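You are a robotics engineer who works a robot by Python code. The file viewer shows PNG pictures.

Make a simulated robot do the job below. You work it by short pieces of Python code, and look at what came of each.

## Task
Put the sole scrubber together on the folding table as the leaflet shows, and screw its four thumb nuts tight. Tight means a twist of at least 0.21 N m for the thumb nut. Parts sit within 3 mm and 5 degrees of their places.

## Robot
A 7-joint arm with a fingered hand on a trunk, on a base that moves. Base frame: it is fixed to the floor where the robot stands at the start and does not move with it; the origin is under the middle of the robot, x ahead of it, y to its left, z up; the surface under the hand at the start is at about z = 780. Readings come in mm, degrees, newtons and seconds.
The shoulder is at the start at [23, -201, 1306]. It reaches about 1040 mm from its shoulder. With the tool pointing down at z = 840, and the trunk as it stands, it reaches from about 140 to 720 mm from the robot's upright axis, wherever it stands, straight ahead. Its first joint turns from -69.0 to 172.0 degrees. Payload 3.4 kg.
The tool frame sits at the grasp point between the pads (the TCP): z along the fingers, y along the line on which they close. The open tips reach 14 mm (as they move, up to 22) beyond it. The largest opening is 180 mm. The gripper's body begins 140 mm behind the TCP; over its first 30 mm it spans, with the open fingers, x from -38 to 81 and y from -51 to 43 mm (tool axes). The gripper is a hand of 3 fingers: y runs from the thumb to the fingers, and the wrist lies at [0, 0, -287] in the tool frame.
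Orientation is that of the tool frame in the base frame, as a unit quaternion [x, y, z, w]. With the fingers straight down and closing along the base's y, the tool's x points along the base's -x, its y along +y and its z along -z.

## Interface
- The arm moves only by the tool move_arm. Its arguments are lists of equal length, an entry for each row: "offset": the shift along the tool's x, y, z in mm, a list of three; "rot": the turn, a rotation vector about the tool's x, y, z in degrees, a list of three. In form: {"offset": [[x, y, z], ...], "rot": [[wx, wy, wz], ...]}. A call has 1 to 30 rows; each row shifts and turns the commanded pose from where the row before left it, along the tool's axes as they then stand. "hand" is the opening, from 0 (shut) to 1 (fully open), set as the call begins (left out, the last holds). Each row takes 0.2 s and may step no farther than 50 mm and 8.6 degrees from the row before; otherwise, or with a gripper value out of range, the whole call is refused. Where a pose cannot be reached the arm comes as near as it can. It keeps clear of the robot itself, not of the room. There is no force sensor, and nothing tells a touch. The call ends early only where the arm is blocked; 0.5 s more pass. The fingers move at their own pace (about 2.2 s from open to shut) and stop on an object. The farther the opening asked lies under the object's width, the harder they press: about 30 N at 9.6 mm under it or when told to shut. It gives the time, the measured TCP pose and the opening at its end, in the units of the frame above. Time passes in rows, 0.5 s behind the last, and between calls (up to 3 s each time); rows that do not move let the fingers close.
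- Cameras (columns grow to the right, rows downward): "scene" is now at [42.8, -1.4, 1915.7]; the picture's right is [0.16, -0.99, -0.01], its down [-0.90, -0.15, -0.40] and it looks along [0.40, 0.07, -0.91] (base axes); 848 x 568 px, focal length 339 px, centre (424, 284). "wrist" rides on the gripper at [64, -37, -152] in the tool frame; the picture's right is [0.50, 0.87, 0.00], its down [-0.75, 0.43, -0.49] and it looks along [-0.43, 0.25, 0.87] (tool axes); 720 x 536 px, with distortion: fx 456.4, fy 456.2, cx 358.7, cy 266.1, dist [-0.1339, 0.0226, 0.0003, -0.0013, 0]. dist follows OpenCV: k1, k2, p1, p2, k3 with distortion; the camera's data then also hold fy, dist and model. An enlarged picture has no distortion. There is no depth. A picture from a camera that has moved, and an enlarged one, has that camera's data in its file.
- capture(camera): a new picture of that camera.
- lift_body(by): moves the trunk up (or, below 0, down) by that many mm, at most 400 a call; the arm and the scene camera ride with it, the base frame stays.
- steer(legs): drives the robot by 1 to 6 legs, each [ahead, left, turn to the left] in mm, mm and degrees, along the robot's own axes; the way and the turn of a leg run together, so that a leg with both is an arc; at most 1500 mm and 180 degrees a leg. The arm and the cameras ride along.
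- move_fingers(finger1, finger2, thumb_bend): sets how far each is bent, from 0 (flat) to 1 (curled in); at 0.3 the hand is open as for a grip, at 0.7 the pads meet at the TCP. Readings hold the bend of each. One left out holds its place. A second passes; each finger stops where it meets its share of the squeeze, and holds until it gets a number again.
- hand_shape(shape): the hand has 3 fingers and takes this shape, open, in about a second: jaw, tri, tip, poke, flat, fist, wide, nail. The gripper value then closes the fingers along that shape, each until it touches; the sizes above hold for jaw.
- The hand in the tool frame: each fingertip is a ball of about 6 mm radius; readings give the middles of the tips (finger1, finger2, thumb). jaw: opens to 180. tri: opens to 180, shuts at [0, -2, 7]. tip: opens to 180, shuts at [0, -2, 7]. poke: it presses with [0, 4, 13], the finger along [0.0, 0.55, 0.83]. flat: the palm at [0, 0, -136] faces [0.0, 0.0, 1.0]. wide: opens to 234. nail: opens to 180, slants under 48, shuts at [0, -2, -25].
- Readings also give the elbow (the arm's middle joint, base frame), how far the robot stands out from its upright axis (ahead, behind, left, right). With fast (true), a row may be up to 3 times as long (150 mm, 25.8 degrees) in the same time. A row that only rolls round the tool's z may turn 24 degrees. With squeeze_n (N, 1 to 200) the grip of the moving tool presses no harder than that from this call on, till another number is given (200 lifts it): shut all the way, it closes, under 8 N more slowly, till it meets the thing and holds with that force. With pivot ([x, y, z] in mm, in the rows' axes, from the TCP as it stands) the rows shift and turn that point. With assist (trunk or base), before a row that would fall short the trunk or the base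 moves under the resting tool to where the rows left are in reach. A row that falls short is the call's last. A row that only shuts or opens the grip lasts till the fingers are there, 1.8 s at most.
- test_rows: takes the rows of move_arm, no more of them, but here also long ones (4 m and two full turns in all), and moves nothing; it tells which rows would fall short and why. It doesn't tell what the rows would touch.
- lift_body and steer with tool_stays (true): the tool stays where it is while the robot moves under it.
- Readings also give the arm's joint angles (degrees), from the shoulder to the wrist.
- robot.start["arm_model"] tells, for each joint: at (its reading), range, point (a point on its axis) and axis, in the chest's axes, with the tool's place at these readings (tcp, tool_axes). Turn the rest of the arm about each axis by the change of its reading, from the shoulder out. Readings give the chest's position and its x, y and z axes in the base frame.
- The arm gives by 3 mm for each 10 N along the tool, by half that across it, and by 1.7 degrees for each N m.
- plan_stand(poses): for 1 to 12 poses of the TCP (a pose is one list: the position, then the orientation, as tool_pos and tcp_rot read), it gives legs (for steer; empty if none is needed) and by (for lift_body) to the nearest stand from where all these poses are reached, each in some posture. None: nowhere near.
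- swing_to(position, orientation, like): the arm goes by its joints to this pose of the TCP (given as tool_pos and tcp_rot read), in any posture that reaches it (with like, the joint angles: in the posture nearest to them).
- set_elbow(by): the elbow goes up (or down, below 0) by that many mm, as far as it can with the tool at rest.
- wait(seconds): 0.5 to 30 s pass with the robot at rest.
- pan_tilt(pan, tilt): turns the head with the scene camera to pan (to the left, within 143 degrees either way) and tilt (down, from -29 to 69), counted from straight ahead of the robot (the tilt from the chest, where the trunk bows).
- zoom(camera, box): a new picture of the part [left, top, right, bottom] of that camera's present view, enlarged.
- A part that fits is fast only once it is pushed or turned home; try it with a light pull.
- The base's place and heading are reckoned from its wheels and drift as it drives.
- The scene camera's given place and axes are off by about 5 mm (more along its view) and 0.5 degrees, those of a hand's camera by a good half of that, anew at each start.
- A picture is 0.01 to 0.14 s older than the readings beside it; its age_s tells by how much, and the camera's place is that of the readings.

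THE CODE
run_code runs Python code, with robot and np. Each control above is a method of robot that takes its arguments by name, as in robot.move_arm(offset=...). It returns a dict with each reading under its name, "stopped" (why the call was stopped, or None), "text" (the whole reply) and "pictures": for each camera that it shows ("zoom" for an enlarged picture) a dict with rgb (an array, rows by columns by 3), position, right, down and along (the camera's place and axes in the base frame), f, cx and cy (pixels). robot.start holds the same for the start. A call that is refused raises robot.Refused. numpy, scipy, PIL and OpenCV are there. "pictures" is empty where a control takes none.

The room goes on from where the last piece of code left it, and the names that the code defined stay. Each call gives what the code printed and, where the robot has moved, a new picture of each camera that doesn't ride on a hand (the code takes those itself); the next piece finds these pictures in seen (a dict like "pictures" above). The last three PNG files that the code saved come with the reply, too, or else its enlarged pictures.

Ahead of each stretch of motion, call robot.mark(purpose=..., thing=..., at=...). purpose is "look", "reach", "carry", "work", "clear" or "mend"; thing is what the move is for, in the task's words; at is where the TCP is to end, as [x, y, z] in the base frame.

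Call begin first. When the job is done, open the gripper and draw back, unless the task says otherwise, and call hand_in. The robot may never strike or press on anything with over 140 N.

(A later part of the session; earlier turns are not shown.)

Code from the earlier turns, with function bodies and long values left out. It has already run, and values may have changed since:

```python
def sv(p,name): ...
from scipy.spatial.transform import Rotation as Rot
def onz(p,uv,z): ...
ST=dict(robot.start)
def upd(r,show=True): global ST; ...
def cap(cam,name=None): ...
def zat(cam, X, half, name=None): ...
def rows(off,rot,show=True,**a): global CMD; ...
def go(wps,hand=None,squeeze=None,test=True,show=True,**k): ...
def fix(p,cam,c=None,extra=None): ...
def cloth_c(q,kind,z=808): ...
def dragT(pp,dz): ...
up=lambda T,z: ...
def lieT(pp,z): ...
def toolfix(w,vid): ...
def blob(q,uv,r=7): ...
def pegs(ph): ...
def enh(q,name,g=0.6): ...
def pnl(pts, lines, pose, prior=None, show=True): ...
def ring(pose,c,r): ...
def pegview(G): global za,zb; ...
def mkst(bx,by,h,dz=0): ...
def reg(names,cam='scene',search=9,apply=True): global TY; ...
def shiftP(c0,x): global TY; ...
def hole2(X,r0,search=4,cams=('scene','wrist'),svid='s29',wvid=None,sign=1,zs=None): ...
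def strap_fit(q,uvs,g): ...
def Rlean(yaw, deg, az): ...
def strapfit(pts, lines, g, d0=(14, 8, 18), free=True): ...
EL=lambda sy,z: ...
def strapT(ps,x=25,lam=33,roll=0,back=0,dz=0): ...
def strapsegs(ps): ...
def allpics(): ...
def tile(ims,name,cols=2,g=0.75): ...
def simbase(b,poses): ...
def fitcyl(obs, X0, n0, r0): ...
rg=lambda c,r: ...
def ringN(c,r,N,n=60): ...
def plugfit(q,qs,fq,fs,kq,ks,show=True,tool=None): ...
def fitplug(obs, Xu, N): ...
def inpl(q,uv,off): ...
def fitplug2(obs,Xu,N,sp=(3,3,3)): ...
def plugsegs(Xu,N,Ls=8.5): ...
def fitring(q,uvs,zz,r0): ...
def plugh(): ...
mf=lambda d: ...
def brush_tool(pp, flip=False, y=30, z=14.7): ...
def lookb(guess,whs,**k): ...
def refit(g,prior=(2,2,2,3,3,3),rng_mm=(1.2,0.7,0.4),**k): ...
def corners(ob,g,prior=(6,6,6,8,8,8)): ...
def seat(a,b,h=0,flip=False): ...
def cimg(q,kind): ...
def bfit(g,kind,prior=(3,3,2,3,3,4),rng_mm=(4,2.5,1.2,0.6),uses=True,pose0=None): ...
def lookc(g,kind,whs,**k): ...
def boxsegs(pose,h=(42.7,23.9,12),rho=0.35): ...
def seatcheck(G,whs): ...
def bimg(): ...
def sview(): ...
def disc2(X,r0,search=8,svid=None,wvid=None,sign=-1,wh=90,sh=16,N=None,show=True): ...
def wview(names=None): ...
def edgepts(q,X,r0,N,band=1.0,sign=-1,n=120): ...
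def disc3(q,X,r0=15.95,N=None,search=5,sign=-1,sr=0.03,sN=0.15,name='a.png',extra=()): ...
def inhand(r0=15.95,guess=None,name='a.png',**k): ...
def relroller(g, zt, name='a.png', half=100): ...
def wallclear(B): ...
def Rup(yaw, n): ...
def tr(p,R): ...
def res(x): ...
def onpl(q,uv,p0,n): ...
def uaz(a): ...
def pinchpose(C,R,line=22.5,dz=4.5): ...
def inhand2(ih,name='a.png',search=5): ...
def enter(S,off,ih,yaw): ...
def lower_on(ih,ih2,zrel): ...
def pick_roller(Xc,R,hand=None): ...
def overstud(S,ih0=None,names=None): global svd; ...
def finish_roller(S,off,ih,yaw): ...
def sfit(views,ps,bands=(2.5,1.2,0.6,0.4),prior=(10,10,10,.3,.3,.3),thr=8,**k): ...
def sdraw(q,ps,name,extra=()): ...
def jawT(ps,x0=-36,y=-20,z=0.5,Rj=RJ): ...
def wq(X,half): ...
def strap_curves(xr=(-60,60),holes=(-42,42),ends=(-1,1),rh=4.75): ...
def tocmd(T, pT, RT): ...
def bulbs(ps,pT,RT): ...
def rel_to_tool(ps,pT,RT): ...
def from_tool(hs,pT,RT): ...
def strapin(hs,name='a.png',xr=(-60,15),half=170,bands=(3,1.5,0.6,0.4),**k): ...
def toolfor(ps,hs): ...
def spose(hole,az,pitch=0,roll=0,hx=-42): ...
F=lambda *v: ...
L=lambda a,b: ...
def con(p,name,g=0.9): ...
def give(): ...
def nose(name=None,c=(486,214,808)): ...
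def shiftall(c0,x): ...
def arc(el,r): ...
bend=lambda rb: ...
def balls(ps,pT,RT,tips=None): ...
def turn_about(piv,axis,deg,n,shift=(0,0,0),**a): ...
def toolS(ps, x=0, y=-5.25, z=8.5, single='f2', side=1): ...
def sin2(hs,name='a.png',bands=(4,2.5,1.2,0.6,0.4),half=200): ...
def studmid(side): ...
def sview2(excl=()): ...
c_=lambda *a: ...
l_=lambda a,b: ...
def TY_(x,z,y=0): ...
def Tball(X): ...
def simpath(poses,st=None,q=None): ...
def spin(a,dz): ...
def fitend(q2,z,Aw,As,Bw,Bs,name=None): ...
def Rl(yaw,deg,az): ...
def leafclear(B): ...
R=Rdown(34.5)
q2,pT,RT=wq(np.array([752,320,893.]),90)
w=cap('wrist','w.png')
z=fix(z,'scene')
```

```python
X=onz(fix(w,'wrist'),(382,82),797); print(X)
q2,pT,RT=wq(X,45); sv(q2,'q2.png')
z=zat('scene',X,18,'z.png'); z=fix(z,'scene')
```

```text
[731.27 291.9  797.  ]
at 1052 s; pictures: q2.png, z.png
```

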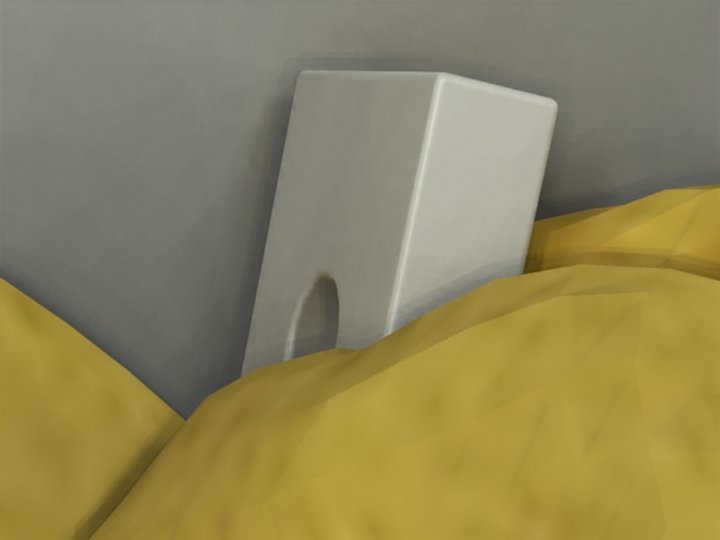

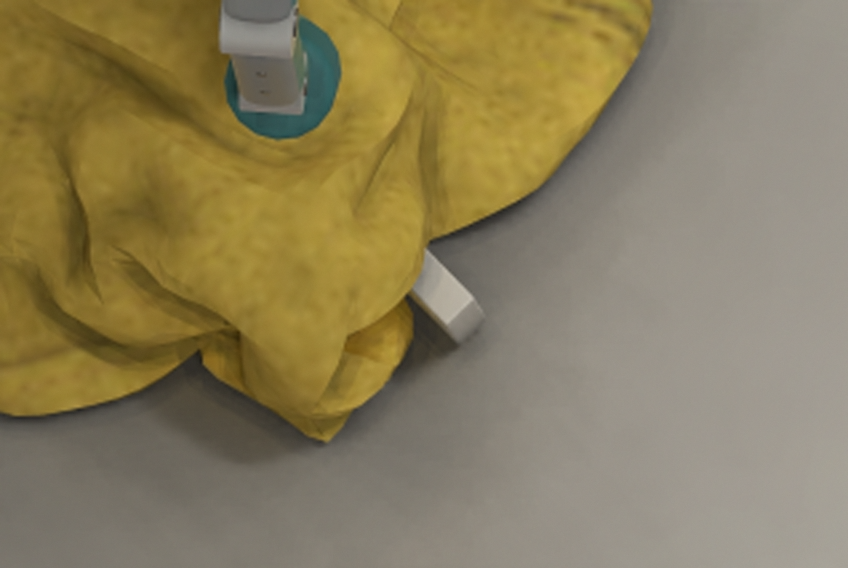

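```python
g=spose([731,292,795],58,0,85)
pts=[(q2,c_(-60,-14,0),(298,70),2),(q2,c_(-60,14,0),(440,73),2),(q2,c_(-60,14,-8),(558,100),2),(q2,c_(-46.75,0,0),(325,271),4),
     (z,c_(-60,14,0),(474,298),2),(z,c_(-60,14,-8),(445,326),2),(z,c_(-60,-14,0),(486,316),3),(z,c_(-60,-14,-8),(459,345),3)]
lines=[(q2,l_((-60,-14,0),(-30,-14,0)),(242,377),1),(q2,l_((-60,14,0),(-30,14,0)),(388,335),1),(q2,l_((-60,14,-8),(-30,14,-8)),(524,273),1),
       (z,l_((-60,14,0),(-30,14,0)),(427,248),2),(z,l_((-60,14,-8),(-30,14,-8)),(410,291),2)]
ps=strapfit(pts,lines,g,free=False)
print(ps[0],ps[1].as_euler('ZYX',degrees=True))
for c in [(-60,-14,-8),(-60,-14,0),(-60,14,0),(-60,14,-8),(-42,0,0),(60,-14,-8),(60,14,0)]: print(c,(ps[0]+ps[1].apply(c)).round(1))
print(pT)
q3,_,_=wq(ps[0]+ps[1].apply([-20,0,0]),170); sdraw(q3,ps,'a.png')
z3=fix(zat('scene',ps[0],50),'scene'); sdraw(z3,ps,'b.png')
print(cloth_c(z3,'yellow',808))
```

```text
res [ 0.6 -0.4  1.1 -0.4 -2.  -0.6  0.4  1.8 -3.9 -0.9 -2.2 -2.5 -2.1  0.5 -1.5 -1.1 -0.3  1.3 -6.9  2.9 -0.4  0.   0.   0. ] d [14.  8. 18.]
[760.97 327.47 808.88] [53.21 -7.15 74.11]
(-60, -14, -8) [723.4 283.7 785.9]
(-60, -14, 0) [729.4 278.8 788.1]
(-60, 14, 0) [721.2 280.7 814.8]
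(-60, 14, -8) [715.2 285.6 812.6]
(-42, 0, 0) [736.  294.1 803.7]
(60, -14, -8) [794.7 379.  800.8]
(60, 14, 0) [792.5 376.1 829.7]
[757.91 326.48 900.08]
(array([771.06, 358.82, 808.  ]), array([680.15, 252.22, 808.  ]), array([892.61, 450.03, 808.  ]))
at 1052 s; pictures: a.png, b.png
```

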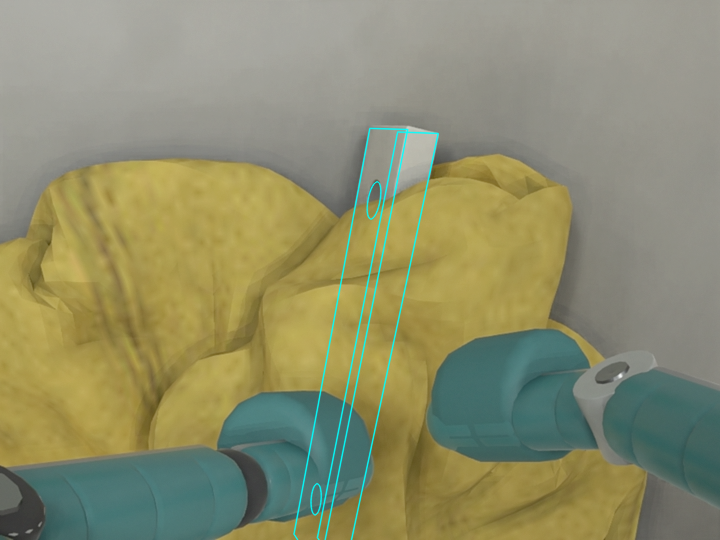

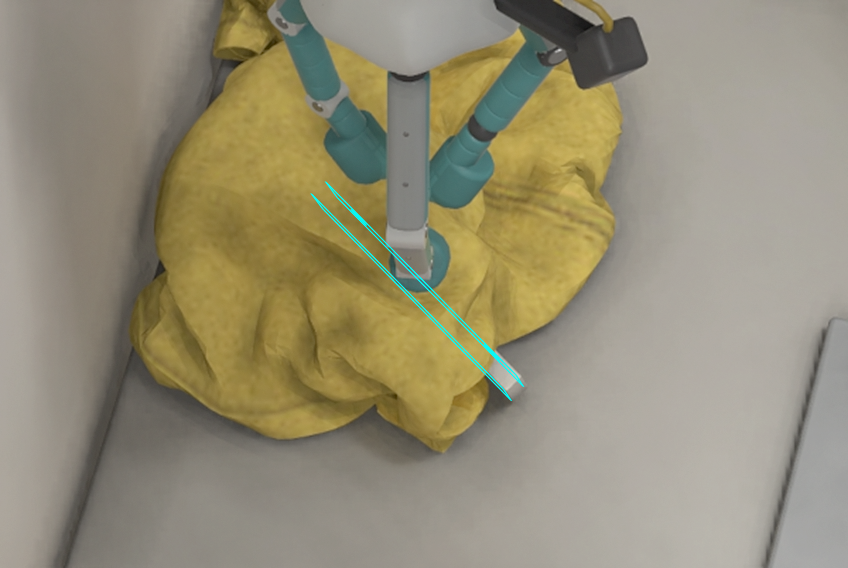

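```python
azs_=55.; Rg=Rl(azs_+60,35,azs_+180)
H0=np.array([733,296,801.]); u_=uaz(azs_)
Th=H0-45*u_+[0,0,30]
simpath([((740,290,885),Rl(75,15,235)),(Th,Rg),(H0+[0,0,5],Rg)])
# later poses: tipped down, and rolled face-down
Rt=Rot.from_rotvec(np.radians(60)*uaz(azs_+90))*Rg
simpath([(Th,Rg),(H0+[0,0,5],Rg),((720,260,950),Rt)])
```

```text
[740 290 885] (75.0, [12.29, -8.6, 0.0]) [ 81.  18. -94.  76. -98.  66.  75.] 0.0 {'right': (572, 'elbow'), 'left': (149, 'hand'), 'far': (171, 'wrist'), 'table': (216, 'hand')}
[707. 259. 831.] (115.0, [28.67, -20.08, 0.0]) [  75.   34. -100.   95. -114.   38.   44.] 0.1 {'right': (467, 'elbow'), 'left': (226, 'hand'), 'far': (225, 'cam'), 'table': (138, 'hand')}
[733. 296. 806.] (115.0, [28.67, -20.08, 0.0]) [  73.   27. -100.   85. -112.   36.   42.] 0.2 {'right': (512, 'elbow'), 'left': (188, 'hand'), 'far': (202, 'cam'), 'table': (113, 'hand')}
[707. 259. 831.] (115.0, [28.67, -20.08, 0.0]) [  79.   33. -106.   95. -113.   34.   47.] 0.0 {'right': (474, 'elbow'), 'left': (226, 'hand'), 'far': (225, 'cam'), 'table': (138, 'hand')}
[733. 296. 806.] (115.0, [28.67, -20.08, 0.0]) [  77.   26. -106.   85. -110.   33.   44.] 0.2 {'right': (519, 'elbow'), 'left': (188, 'hand'), 'far': (202, 'cam'), 'table': (113, 'hand')}
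[720 260 950] (115.0, [-20.48, 14.34, 0.0]) [  91.  -11. -112.   31.  -77.  103.   16.] 0.0 {'right': (682, 'upper'), 'left': (34, 'wrist'), 'far': (99, 'wrist'), 'table': (272, 'hand')}
at 1052 s; pictures: none, as the robot has not moved
```

```python
robot.mark(purpose='mend',thing='white strap',at=[733,296,806])
go([((735,285,880),Rl(75,17,235)),(Th,Rg)],v=30,blend=30,hand=0.16)
upd(robot.move_fingers(finger1=0.675,finger2=0.61,thumb_bend=0.675))
q2,pT,RT=wq(H0,90); sv(q2,'q2.png')
w=cap('wrist','w.png')
z=zat('scene',H0,18,'z.png'); z=fix(z,'scene')
```

```text
t 1055.7 stop None pos [706.7, 259.1, 829.6] yaw/tilt (114.92, [28.78, -20.02, 0.0]) gap 27.4 bend [0.64, 0.64, 0.64] 
  tips [[18.4, 11.2, 7.5], [-17.7, 9.5, 7.3], [-0.9, -21.3, 8.3]] 
  q [75.3, 33.1, -100.4, 94.3, -114.8, 38.1, 45.8] elb [500.7, -190.0, 1189.5] base [148.8, 194.5, -0.1] chest [155.8, 188.6, 1287.5]
  cmd [707.19 259.14 831.  ] (115.0, [28.67, -20.08, 0.0]) meas-cmd [-0.49 -0.04 -1.4 ] [ 0.13  0.09 -0.03]
t 1056.6 stop None pos [706.7, 258.9, 829.7] yaw/tilt (114.92, [28.87, -20.08, 0.0]) gap 7.6 bend [0.67, 0.61, 0.67] 
  tips [[11.7, 7.3, 7.0], [-23.9, 13.3, 7.5], [-0.1, -12.9, 7.9]] 
  q [75.3, 33.1, -100.4, 94.3, -114.8, 38.1, 45.8] elb [500.7, -190.0, 1189.5] base [148.8, 194.5, -0.1] chest [155.8, 188.5, 1287.5]
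at 1057 s; pictures: scene, q2.png, w.png, z.png
```

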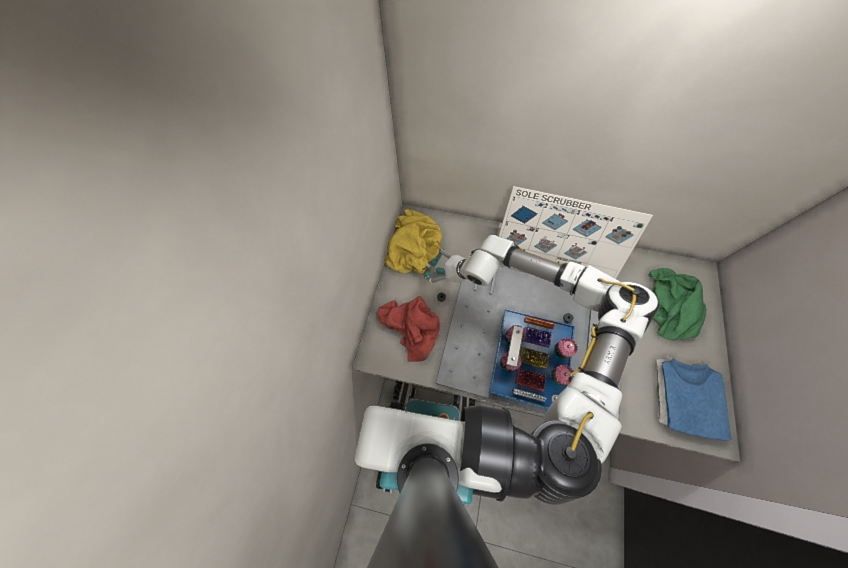

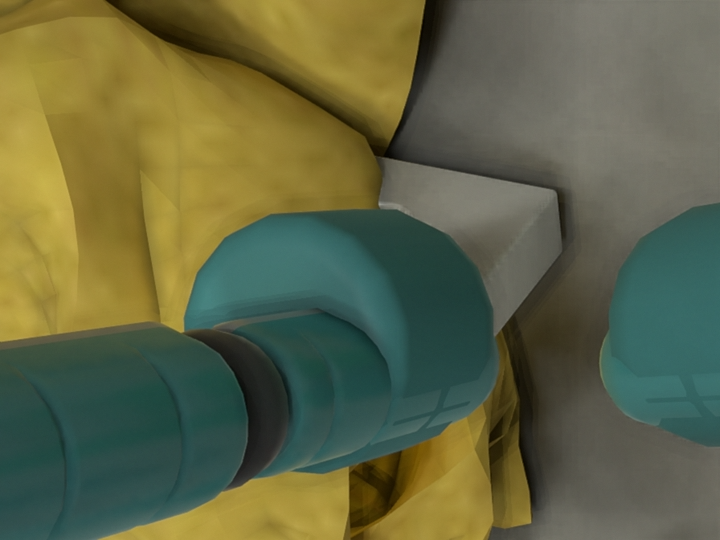

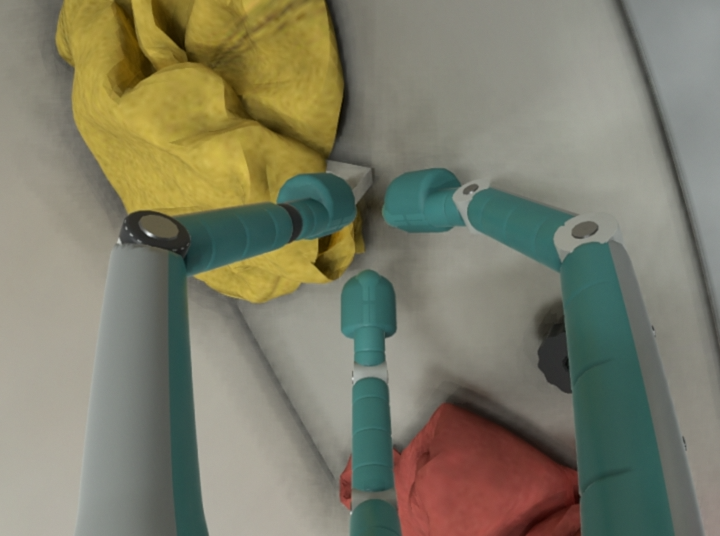

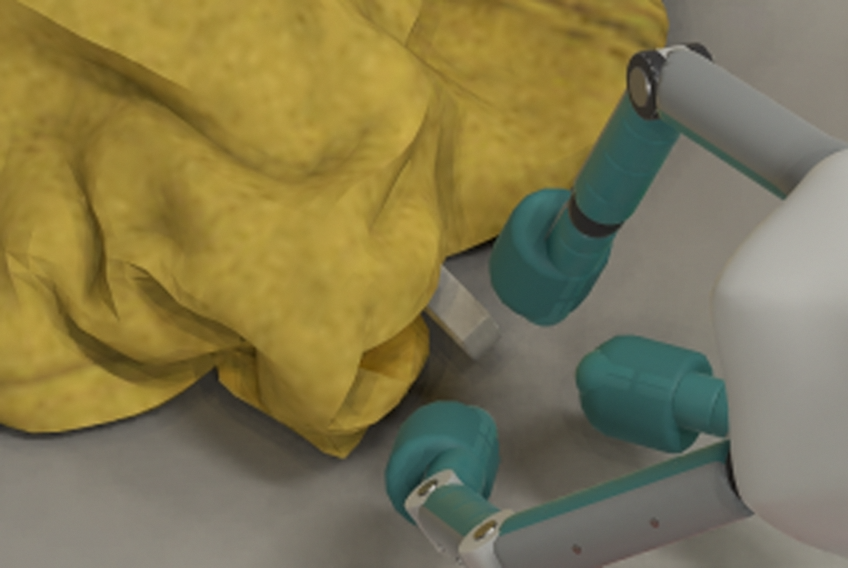

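```python
pts=[(q3,c_(-60,-14,0),(370,128),1),(q3,c_(-60,14,0),(407,127),1),(q3,c_(-60,14,-8),(438,133),1),
     (q2,c_(-60,-14,0),(556,190),2),(q2,c_(-60,-14,-8),(562,250),2),
     (z,c_(-60,14,0),(490,313),3),(z,c_(-60,14,-8),(462,341),3),(z,c_(-60,-14,0),(502,333),4),(z,c_(-60,-14,-8),(477,362),4)]
lines=[(q2,l_((-60,-14,0),(-30,-14,0)),(380,157),1),(q2,l_((-60,-14,0),(-60,14,0)),(484,277),2),(q2,l_((-60,-14,-8),(-60,14,-8)),(497,331),1),
       (q3,l_((-60,-14,0),(-30,-14,0)),(356,207),1),(q3,l_((-60,14,-8),(-30,14,-8)),(429,180),1),
       (z,l_((-60,14,0),(-30,14,0)),(443,265),2),(z,l_((-60,14,-8),(-30,14,-8)),(425,309),2)]
ps=strapfit(pts,lines,ps,free=False)
print(ps[0],ps[1].as_euler('ZYX',degrees=True))
for c in [(-60,-14,-8),(-60,-14,0),(-60,14,0),(-60,14,-8),(-42,0,-4),(60,-14,-8),(60,14,0)]: print(c,(ps[0]+ps[1].apply(c)).round(1))
print(pT,CMD[0]); sdraw(q2,ps,'a.png'); sdraw(z,ps,'b.png')
```

```text
res [-5.7 -6.  -1.8 -0.2 -4.1  1.1 -1.   2.5 -0.6 -0.3 -2.9  1.6 -2.1  0.5 -0.2  1.1 -0.2 -0.1  0.9  1.7  0.3 -8.7 -5.6  4.6  0.6  0.   0.   0. ] d [14.  8. 18.]
[762.66 326.59 803.97] [52.25 -5.87 71.68]
(-60, -14, -8) [724.6 282.6 782.1]
(-60, -14, 0) [730.4 277.8 784.6]
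(-60, 14, 0) [721.8 281.  811.1]
(-60, 14, -8) [716.  285.9 808.6]
(-42, 0, -4) [734.2 296.  798.4]
(60, -14, -8) [797.7 377.  794.4]
(60, 14, 0) [794.9 375.4 823.3]
[706.01 259.56 828.6 ] [707.19 259.14 831.  ]
at 1057 s; pictures: a.png, b.png
```

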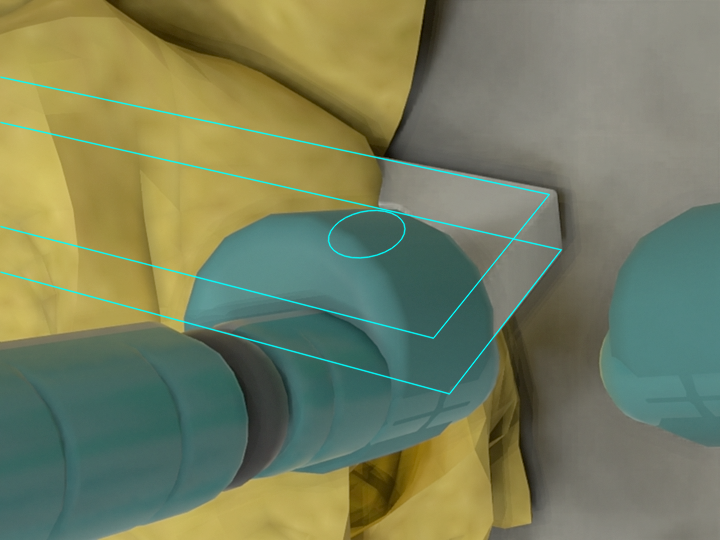

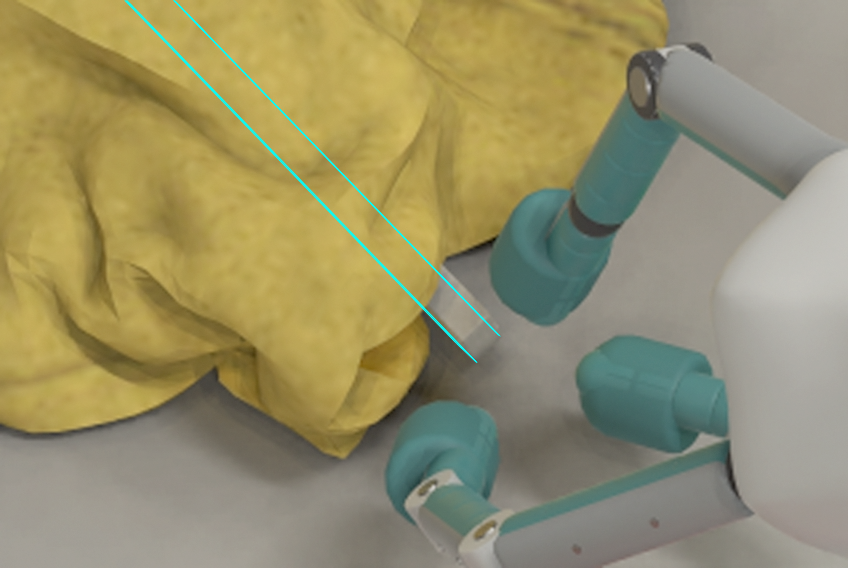

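```python
azs_=52.3; u_=uaz(azs_); H0=ps[0]+ps[1].apply([-42,0,-4])
Rg=Rot.from_rotvec(np.radians(-8)*u_)*Rl(azs_+60,35,azs_+180)
d2=np.array([-np.cos(np.radians(30)),0.5,0]); print(Rg.apply(d2))
Tg=H0-Rg.apply(7.0*d2+[0,0,6])+[0.5,-0.3,1.5]; print(Tg)
go([(Tg-24*u_+[0,0,8],Rg),(Tg,Rg)],v=10,blend=8,squeeze=22)
q2,pT,RT=wq(H0,130); sdraw(q2,ps,'a.png'); balls(ps,pT,RT)
z=zat('scene',H0,18,'z.png'); z=fix(z,'scene')
```

```text
[-0.78  0.61 -0.14]
[737.49 289.14 805.77]
t 1058.9 stop None pos [736.1, 289.7, 804.7] yaw/tilt (114.89, [23.73, -26.9, 0.0]) gap 7.5 bend [0.67, 0.61, 0.67] 
  tips [[11.7, 7.3, 7.0], [-23.9, 13.3, 7.5], [-0.1, -12.9, 7.9]] 
  q [73.7, 24.7, -99.8, 90.0, -130.2, 43.5, 57.5] elb [516.9, -136.8, 1172.6] base [148.8, 194.5, -0.1] chest [156.1, 191.0, 1287.6]
  cmd [737.49 289.14 805.77] (114.83, [23.51, -26.99, 0.0]) meas-cmd [-1.39  0.56 -1.07] [0.19 0.05 0.12]
f1 strap frame [-51.8  -9.1   7.4] z 792.4
f2 strap frame [-41.1   2.8 -25. ] z 794.6
th strap frame [-31.    1.5   8.9] z 805.0
at 1059 s; pictures: scene, a.png, z.png
```

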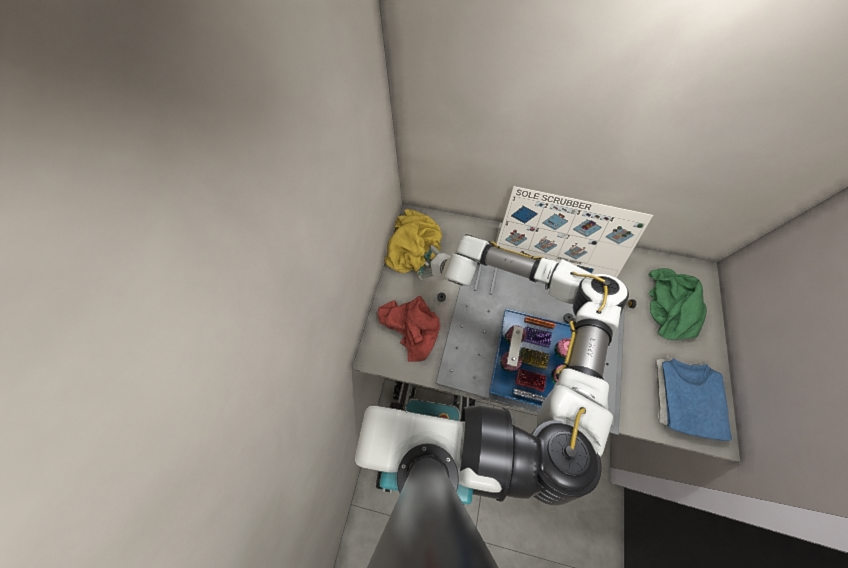

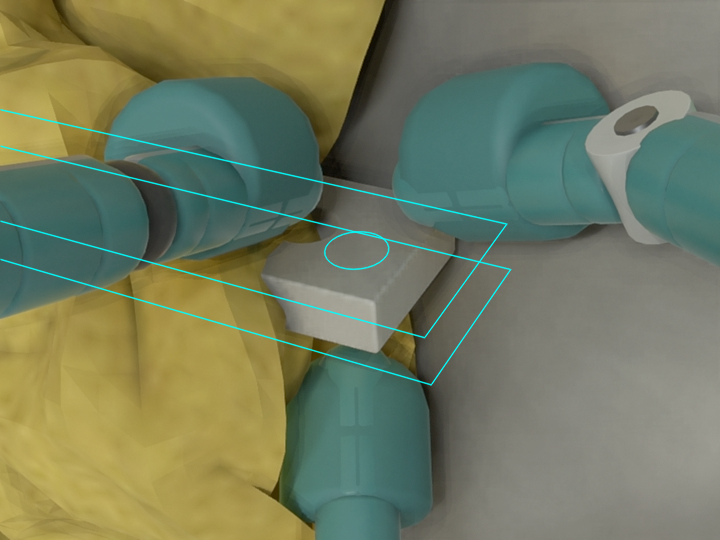

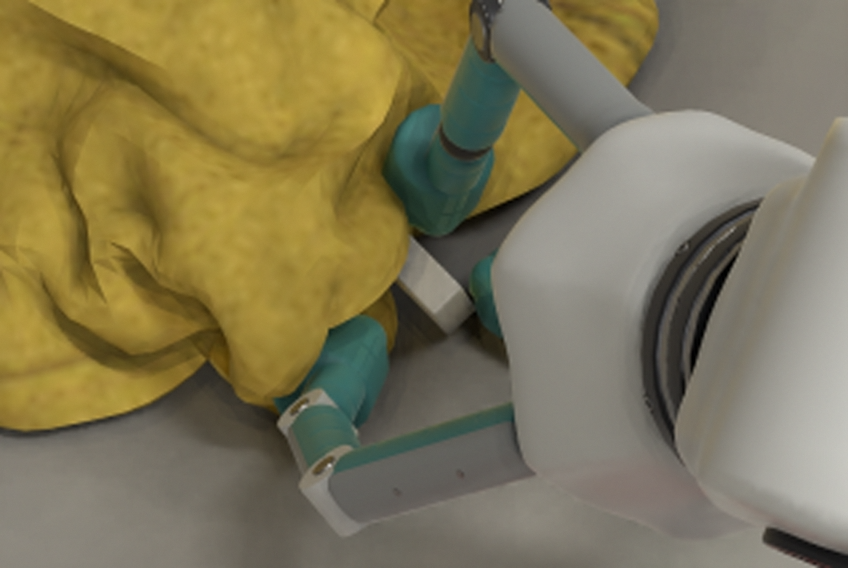

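```python
pts=[(q2,c_(-60,14,0),(374,300),1),(q2,c_(-60,14,-8),(378,352),1),(q2,c_(-60,-14,-8),(456,247),2),
     (z,c_(-60,14,0),(463,289),4),(z,c_(-60,14,-8),(437,316),4),(z,c_(-60,-14,-8),(448,334),4)]
lines=[(q2,l_((-60,-14,0),(-30,-14,0)),(323,177),1),(q2,l_((-60,-14,0),(-30,-14,0)),(390,188),1),(q2,l_((-60,14,0),(-30,14,0)),(272,275),1),(q2,l_((-60,14,-8),(-30,14,-8)),(290,332),1),
       (z,l_((-60,14,0),(-30,14,0)),(410,236),3),(z,l_((-60,14,-8),(-30,14,-8)),(396,279),3)]
ps=strapfit(pts,lines,ps,free=False)
print(ps[0],ps[1].as_euler('ZYX',degrees=True))
for c in [(-60,-14,-8),(-42,0,-4)]: print(c,(ps[0]+ps[1].apply(c)).round(1))
balls(ps,pT,RT); print(pT,CMD[0]); sdraw(q2,ps,'a.png')
q4,_,_=wq(ps[0]+ps[1].apply([-42,0,0]),40); q4['rgb']=np.clip(255*(q4['rgb']/255.)**0.6,0,255).astype(np.uint8); sv(q4,'b.png')
```

```text
res [ 0.5  1.1 -0.3 -3.   0.3 -0.2 -0.6 -0.7 -0.4 -1.2  0.4 -0.2 -0.2  1.1  2.9 -4.2  0.1 -1.6  0.   0.   0. ] d [14.  8. 18.]
[768.28 334.19 803.95] [54.04 -6.82 74.47]
(-60, -14, -8) [731.2 289.8 781.3]
(-42, 0, -4) [740.7 302.8 797.9]
f1 strap frame [-61.6  -6.3   6.7] z 792.4
f2 strap frame [-49.8   3.6 -25.9] z 794.6
th strap frame [-40.5   3.8   8.3] z 805.0
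[736.46 289.97 804.15] [737.49 289.14 805.77]
at 1059 s; pictures: a.png, b.png
```

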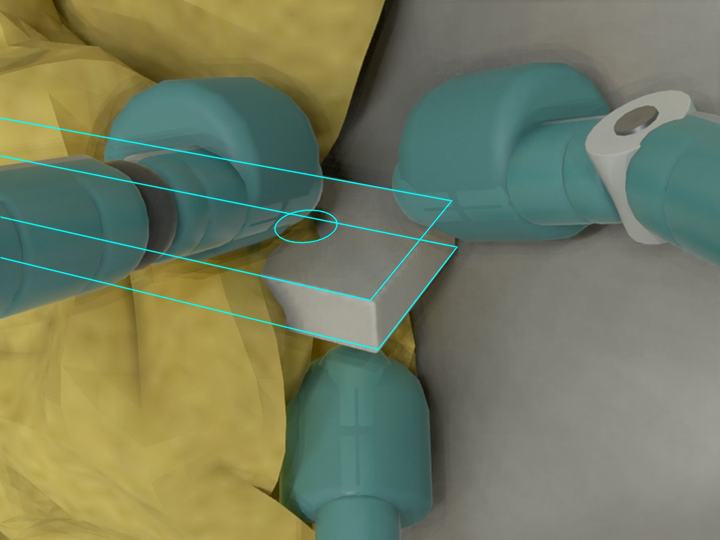

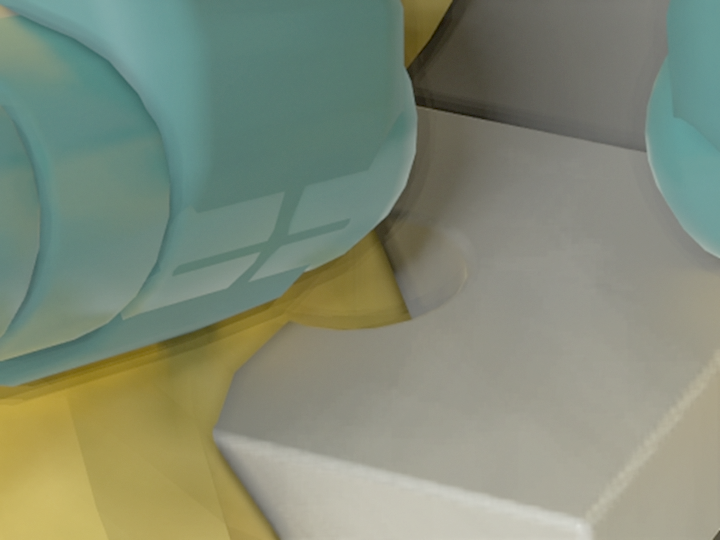

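```python
azs_=54.; u_=uaz(azs_); Pn=ps[0]+ps[1].apply([-51,1.0,-4]); print(Pn)
Rg=Rot.from_rotvec(np.radians(-10)*u_)*Rl(azs_+90,35,azs_+180)
Tg=Pn-Rg.apply([0,6,6])+[0.8,-0.6,1.4]; print(Tg)
Rr=Rl(azs_+90,45,azs_+180); Rr2=Rr*Rot.from_rotvec([0,0,np.pi/2])
simpath([(Tg,Rg),(Tg+[10,10,78],Rr),(Tg+[10,10,78],Rr*Rot.from_rotvec([0,0,np.pi/4])),(Tg+[10,10,78],Rr2),(Tg+[-40,-60,150],Rr2)])
Tb=Tg-14*u_+[0,0,4]
go([(Tb,Rg)],v=10)
upd(robot.move_fingers(finger1=0.615,finger2=0.615,thumb_bend=0.30))
q2,pT,RT=wq(Pn,130); sdraw(q2,ps,'a.png'); balls(ps,pT,RT)
z=zat('scene',Pn,18,'z.png'); z=fix(z,'scene')
```

```text
[735.21 295.63 797.78]
[735.71 297.07 807.41]
[736. 297. 807.] (147.16, [23.32, -27.72, 0.0]) [  81.   22. -109.   91. -130.   39.   34.] 0.0 {'right': (543, 'elbow'), 'left': (173, 'hand'), 'far': (216, 'cam'), 'table': (113, 'hand')}
[746. 307. 885.] (144.0, [36.41, -26.45, 0.0]) [  85.   30. -108.   93. -116.   26.   26.] 0.1 {'right': (495, 'elbow'), 'left': (194, 'hand'), 'far': (197, 'cam'), 'table': (174, 'hand')}
[746. 307. 885.] (99.0, [36.41, -26.45, 0.0]) [  75.   32.  -95.   93. -117.   33.   62.] 0.0 {'right': (480, 'elbow'), 'left': (194, 'hand'), 'far': (214, 'cam'), 'table': (174, 'hand')}
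[746. 307. 885.] (54.0, [36.41, -26.45, 0.0]) [  66.   33.  -84.   93. -119.   39.  101.] 0.0 {'right': (475, 'elbow'), 'left': (194, 'hand'), 'far': (236, 'wrist'), 'table': (141, 'cam')}
[696. 237. 957.] (54.0, [36.41, -26.45, 0.0]) [  70.   47.  -81.  110. -115.   44.  103.] 0.0 {'right': (394, 'elbow'), 'left': (267, 'hand'), 'far': (281, 'wrist'), 'table': (213, 'cam')}
t 1060.7 stop None pos [727.8, 285.2, 810.1] yaw/tilt (146.87, [23.14, -27.68, 0.0]) gap 7.5 bend [0.67, 0.61, 0.67] 
  tips [[11.7, 7.3, 7.0], [-23.9, 13.4, 8.5], [-0.1, -12.9, 7.9]] 
  q [81.2, 23.2, -109.2, 93.2, -131.4, 40.8, 35.3] elb [531.9, -127.4, 1217.1] base [148.8, 194.5, -0.1] chest [156.1, 191.2, 1287.4]
  cmd [727.48 285.75 811.41] (147.16, [23.32, -27.72, 0.0]) meas-cmd [ 0.32 -0.55 -1.31] [-0.04  0.16 -0.27]
t 1062.1 stop None pos [728.2, 284.9, 810.0] yaw/tilt (146.87, [23.14, -27.68, 0.0]) gap 86.4 bend [0.61, 0.61, 0.33] 
  tips [[23.2, 12.9, 8.0], [-23.9, 13.4, 8.5], [0.7, -86.0, 9.3]] 
  q [81.2, 23.3, -109.2, 93.1, -131.4, 40.7, 35.3] elb [532.5, -129.5, 1212.7] base [148.8, 194.5, -0.1] chest [156.1, 191.1, 1287.4]
f1 strap frame [-70.   -0.5  21.1] z 800.8
f2 strap frame [-71.    3.6 -25.8] z 792.1
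th strap frame [17.5 47.1  1.7] z 851.6
at 1062 s; pictures: scene, a.png, z.png
```

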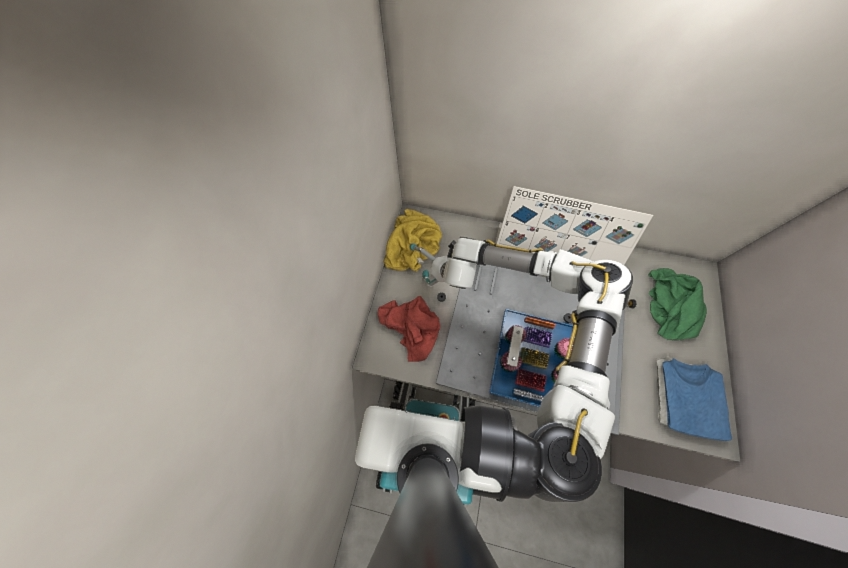

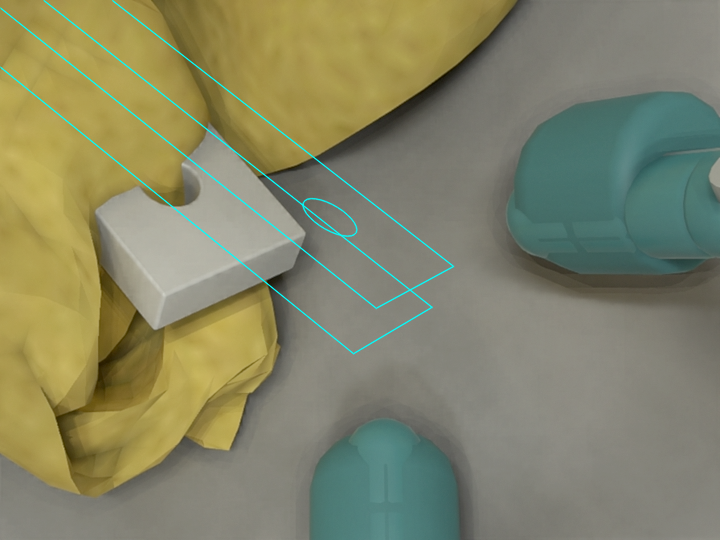

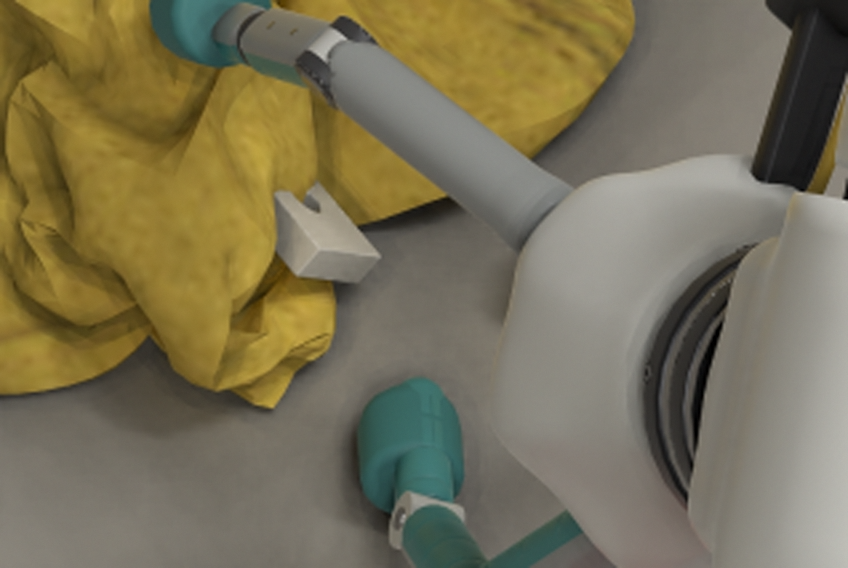

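```python
g=spose([750,322,797],60,-5,48)
pts=[(q2,c_(-60,-14,0),(305,233),1),(q2,c_(-60,-14,-8),(296,266),1),(q2,c_(-60,14,0),(163,296),1),(q2,c_(-60,14,-8),(156,329),1),(q2,c_(-46.75,0,0),(193,201),3),
     (z,c_(-60,-14,0),(381,256),4),(z,c_(-60,-14,-8),(359,283),4),(z,c_(-60,14,0),(319,250),4),(z,c_(-60,14,-8),(297,276),4)]
lines=[(q2,l_((-60,-14,0),(-30,-14,0)),(209,124),1),(q2,l_((-60,14,0),(-30,14,0)),(96,209),1),(q2,l_((-60,14,-8),(-30,14,-8)),(101,262),2),
       (z,l_((-60,-14,0),(-30,-14,0)),(318,182),3),(z,l_((-60,14,0),(-30,14,0)),(276,193),3)]
ps=strapfit(pts,lines,g,free=False)
print(ps[0],ps[1].as_euler('ZYX',degrees=True))
for c in [(-60,-14,-8),(-60,14,-8),(-42,0,-4),(60,0,-4)]: print(c,(ps[0]+ps[1].apply(c)).round(1))
balls(ps,pT,RT); print(pT,CMD[0]); 
q3,_,_=wq(ps[0]+ps[1].apply([-40,0,0]),230); sdraw(q3,ps,'a.png')
z3=fix(zat('scene',ps[0],50),'scene'); sdraw(z3,ps,'b.png')
```

```text
res [ 2.9  0.1 -0.9 -0.2  1.3 -0.6 -0.8 -0.2 -1.7  0.9  0.3  0.8  0.2  0.3  0.5  0.1  0.4 -0.  -1.   2.6  0.1  0.7  1.1  0.   0.   0. ] d [14.  8. 18.]
[777.31 355.97 803.33] [46.67  1.8  54.5 ]
(-60, -14, -8) [737.  310.9 789.2]
(-60, 14, -8) [725.7 322.6 812. ]
(-42, 0, -4) [746.1 327.6 802.3]
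(60, 0, -4) [816.  401.8 799.1]
f1 strap frame [-88.8 -26.2  27.6] z 800.8
f2 strap frame [-94.5  -6.8 -14.9] z 792.1
th strap frame [-13.2  41.3  24.5] z 851.6
[726.83 285.16 810.6 ] [727.48 285.75 811.41]
at 1062 s; pictures: a.png, b.png
```

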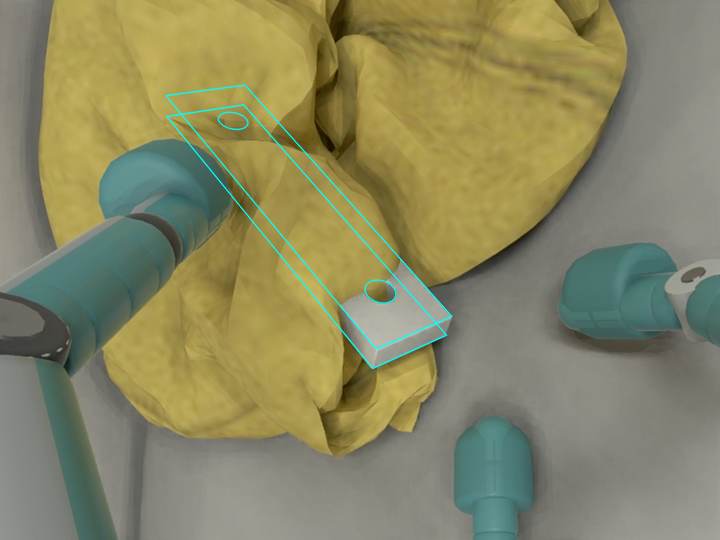

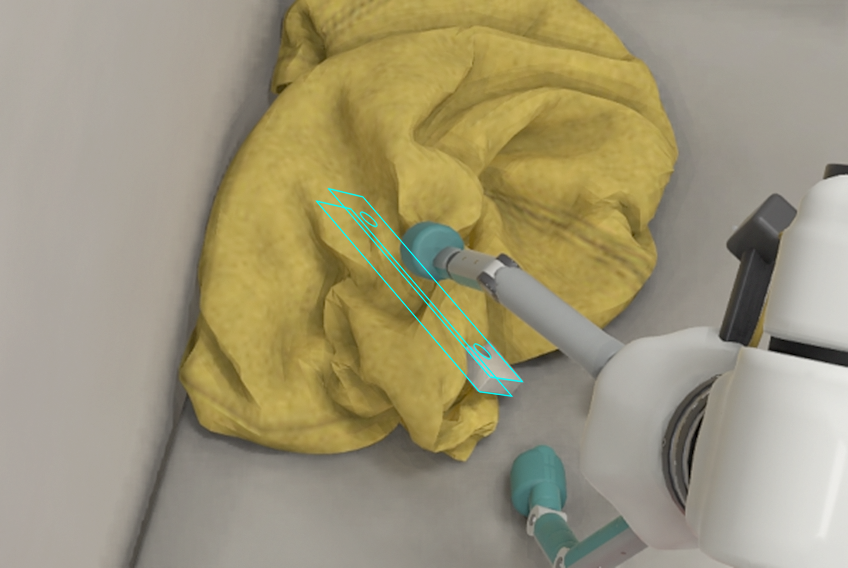

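```python
azs_=47.5; u_=uaz(azs_); Pn=ps[0]+ps[1].apply([-50.5,2.5,-4]); print(Pn)
Rg=Rot.from_rotvec(np.radians(-16)*u_)*Rl(azs_+90,38,azs_+180)
Tg=Pn-Rg.apply([0,6,6])+[0.6,0.2,1.0]; print(Tg)
simpath([(Tg,Rg)])
upd(robot.move_fingers(finger1=0.62,finger2=0.625,thumb_bend=0.2),False)
go([(Tg-16*u_+[0,0,20],Rg),(Tg,Rg)],v=12,blend=8,squeeze=22)
q2,pT,RT=wq(Pn,130); sdraw(q2,ps,'a.png'); balls(ps,pT,RT)
z=zat('scene',Pn,18,'z.png'); z=fix(z,'scene')
```

```text
[739.24 322.48 804.63]
[738.83 325.01 813.73]
[739. 325. 814.] (143.04, [19.18, -35.96, 0.0]) [  78.   17. -106.   93. -146.   52.   48.] 0.0 {'right': (578, 'elbow'), 'left': (134, 'hand'), 'far': (241, 'cam'), 'table': (111, 'hand')}
t 1065.3 stop None pos [738.2, 323.9, 813.1] yaw/tilt (143.05, [19.27, -35.82, 0.0]) gap 110.0 bend [0.62, 0.62, 0.2] 
  tips [[20.8, 12.0, 7.3], [-21.8, 12.0, 6.6], [0.3, -110.7, 1.4]] 
  q [77.6, 16.1, -105.7, 92.8, -145.7, 52.3, 48.3] elb [540.3, -82.8, 1194.0] base [148.8, 194.5, -0.1] chest [157.2, 189.8, 1288.9]
  cmd [738.83 325.01 813.73] (143.04, [19.18, -35.96, 0.0]) meas-cmd [-0.63 -1.11 -0.63] [0.07 0.14 0.06]
f1 strap frame [-54.2  -8.4  13.3] z 806.0
f2 strap frame [-55.    6.6 -26.6] z 794.9
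th strap frame [35.9 77.3 21.5] z 877.5
at 1065 s; pictures: scene, a.png, z.png
```

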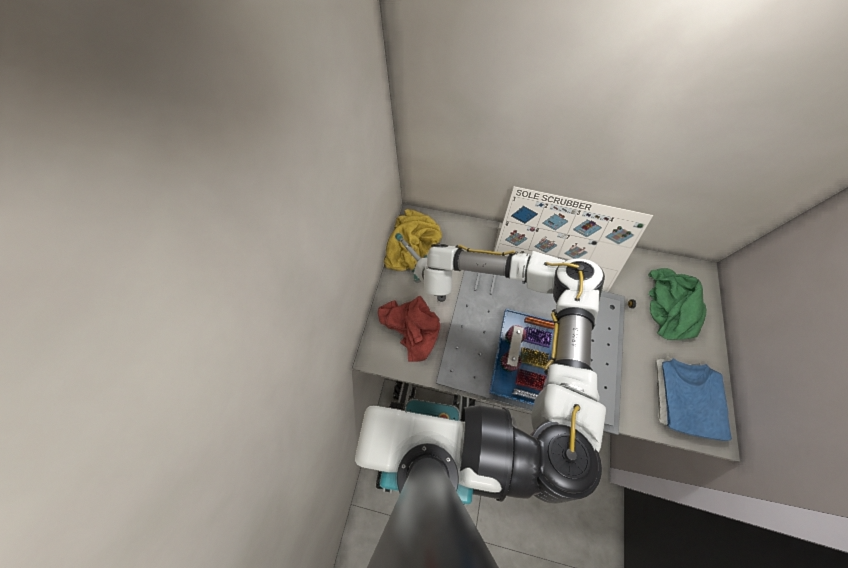

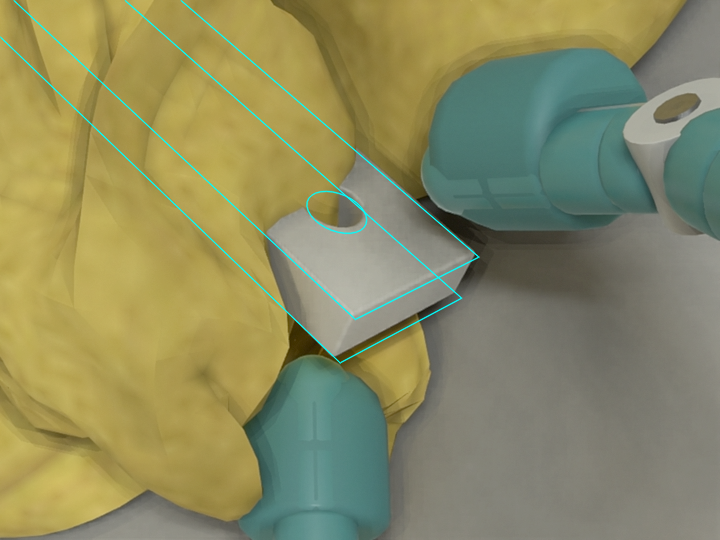

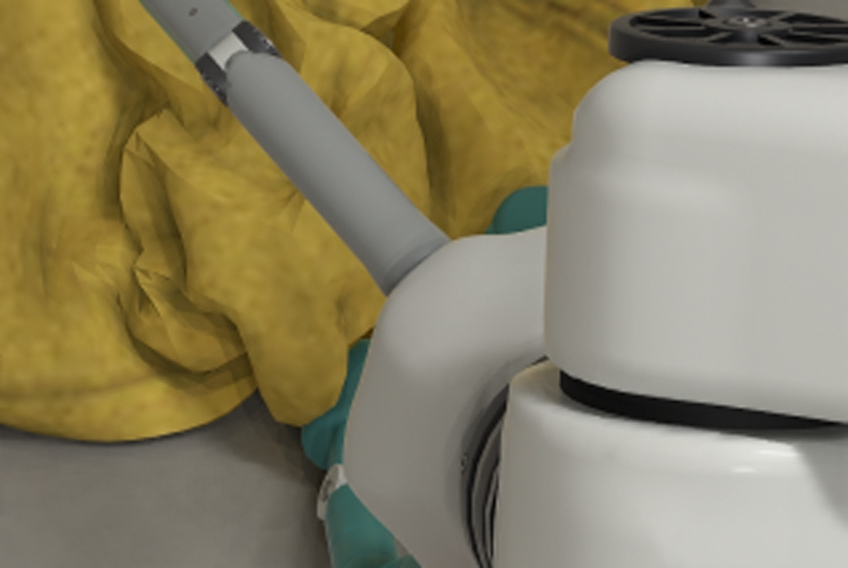

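```python
upd(robot.move_fingers(finger1=0.725,finger2=0.725))
q2,pT,RT=wq(Pn,130); sv(q2,'a.png')
tp=np.array(ST['fingertips']); print('span',np.linalg.norm(tp[0]-tp[1]))
if np.linalg.norm(tp[0]-tp[1])>16.5:
    robot.mark(purpose='work',thing='white strap out of the yellow shirt',at=(Tg+[0,0,80]).tolist())
    Rr=Rl(azs_+90,45,azs_+180)
    go([(Tg+[0,-4,80],Rr)],v=12)
    w=cap('wrist','w.png')
    z=zat('scene',Tg+[20,20,40],45,'z.png'); z=fix(z,'scene')
```

```text
t 1066.5 stop None pos [738.0, 323.7, 813.1] yaw/tilt (143.05, [19.27, -35.82, 0.0]) gap 99.1 bend [0.67, 0.71, 0.2] 
  tips [[11.7, 1.4, 8.7], [-3.3, 2.5, 5.9], [0.3, -110.7, 1.4]] 
  q [77.6, 16.1, -105.7, 92.9, -145.7, 52.4, 48.3] elb [540.3, -82.8, 1194.0] base [148.8, 194.5, -0.1] chest [157.3, 189.9, 1288.9]
span 15.298692754611421
at 1067 s; pictures: scene, a.png
```

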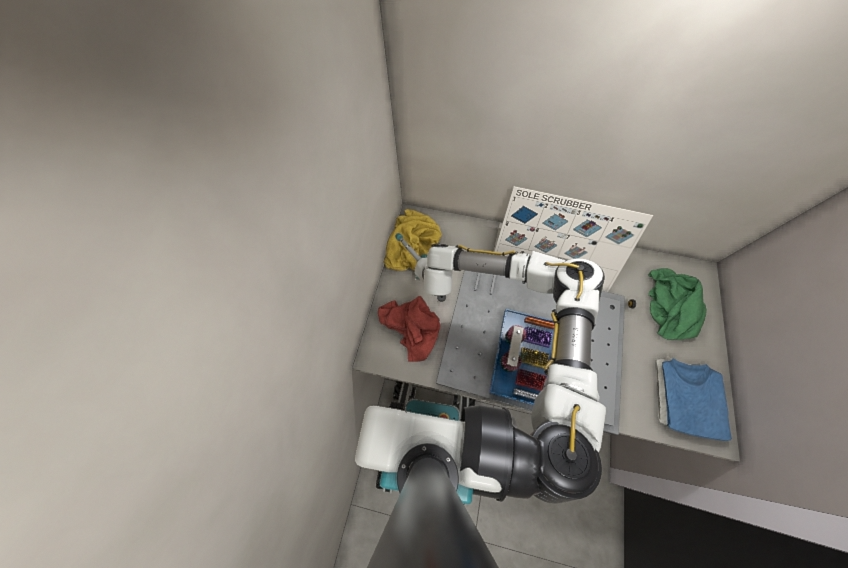

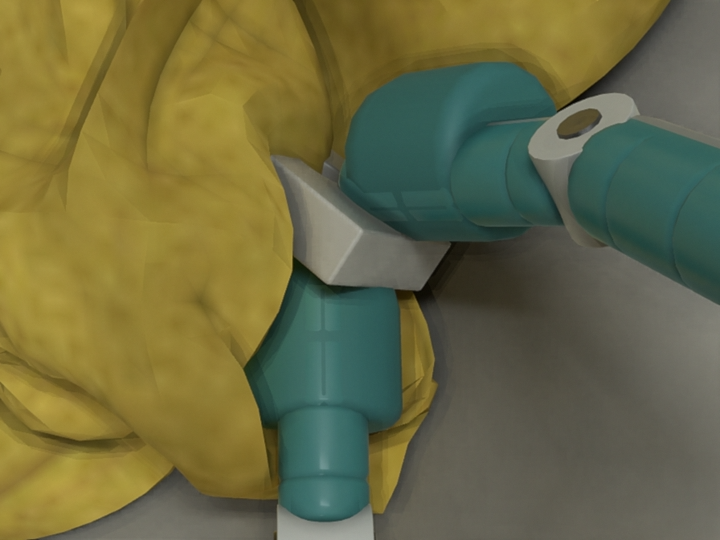

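```python
q2,pT,RT=wq(Pn,130); sv(q2,'q2.png')
g=spose(Pn+9*u_,47,0,80)
pts=[(q2,c_(-60,14,0),(362,228),1),(q2,c_(-60,14,-8),(328,285),1),(q2,c_(-60,-14,-8),(421,290),1)]
lines=[(q2,l_((-60,14,0),(-30,14,0)),(277,156),1),(q2,l_((-60,14,-8),(-30,14,-8)),(293,257),1),(q2,l_((-60,14,0),(-60,-14,0)),(420,239),1),(q2,l_((-60,-14,0),(-60,-14,-8)),(447,245),1)]
p2=strapfit(pts,lines,g,free=False)
print(p2[0],p2[1].as_euler('ZYX',degrees=True)); balls(p2,pT,RT); sdraw(q2,p2,'a.png')
```

```text
res [ 1.8  0.6 -1.5 -0.6 -1.  -0.1  2.3 -0.6  1.7  3.6  0.   0.   0. ] d [14.  8. 18.]
[779.07 353.71 822.97] [49.32  1.64 80.67]
f1 strap frame [-44.5 -15.3  -2. ] z 808.8
f2 strap frame [-46.6 -15.5 -17.1] z 806.2
th strap frame [ 38.2  59.6 -18.8] z 877.6
at 1067 s; pictures: q2.png, a.png
```

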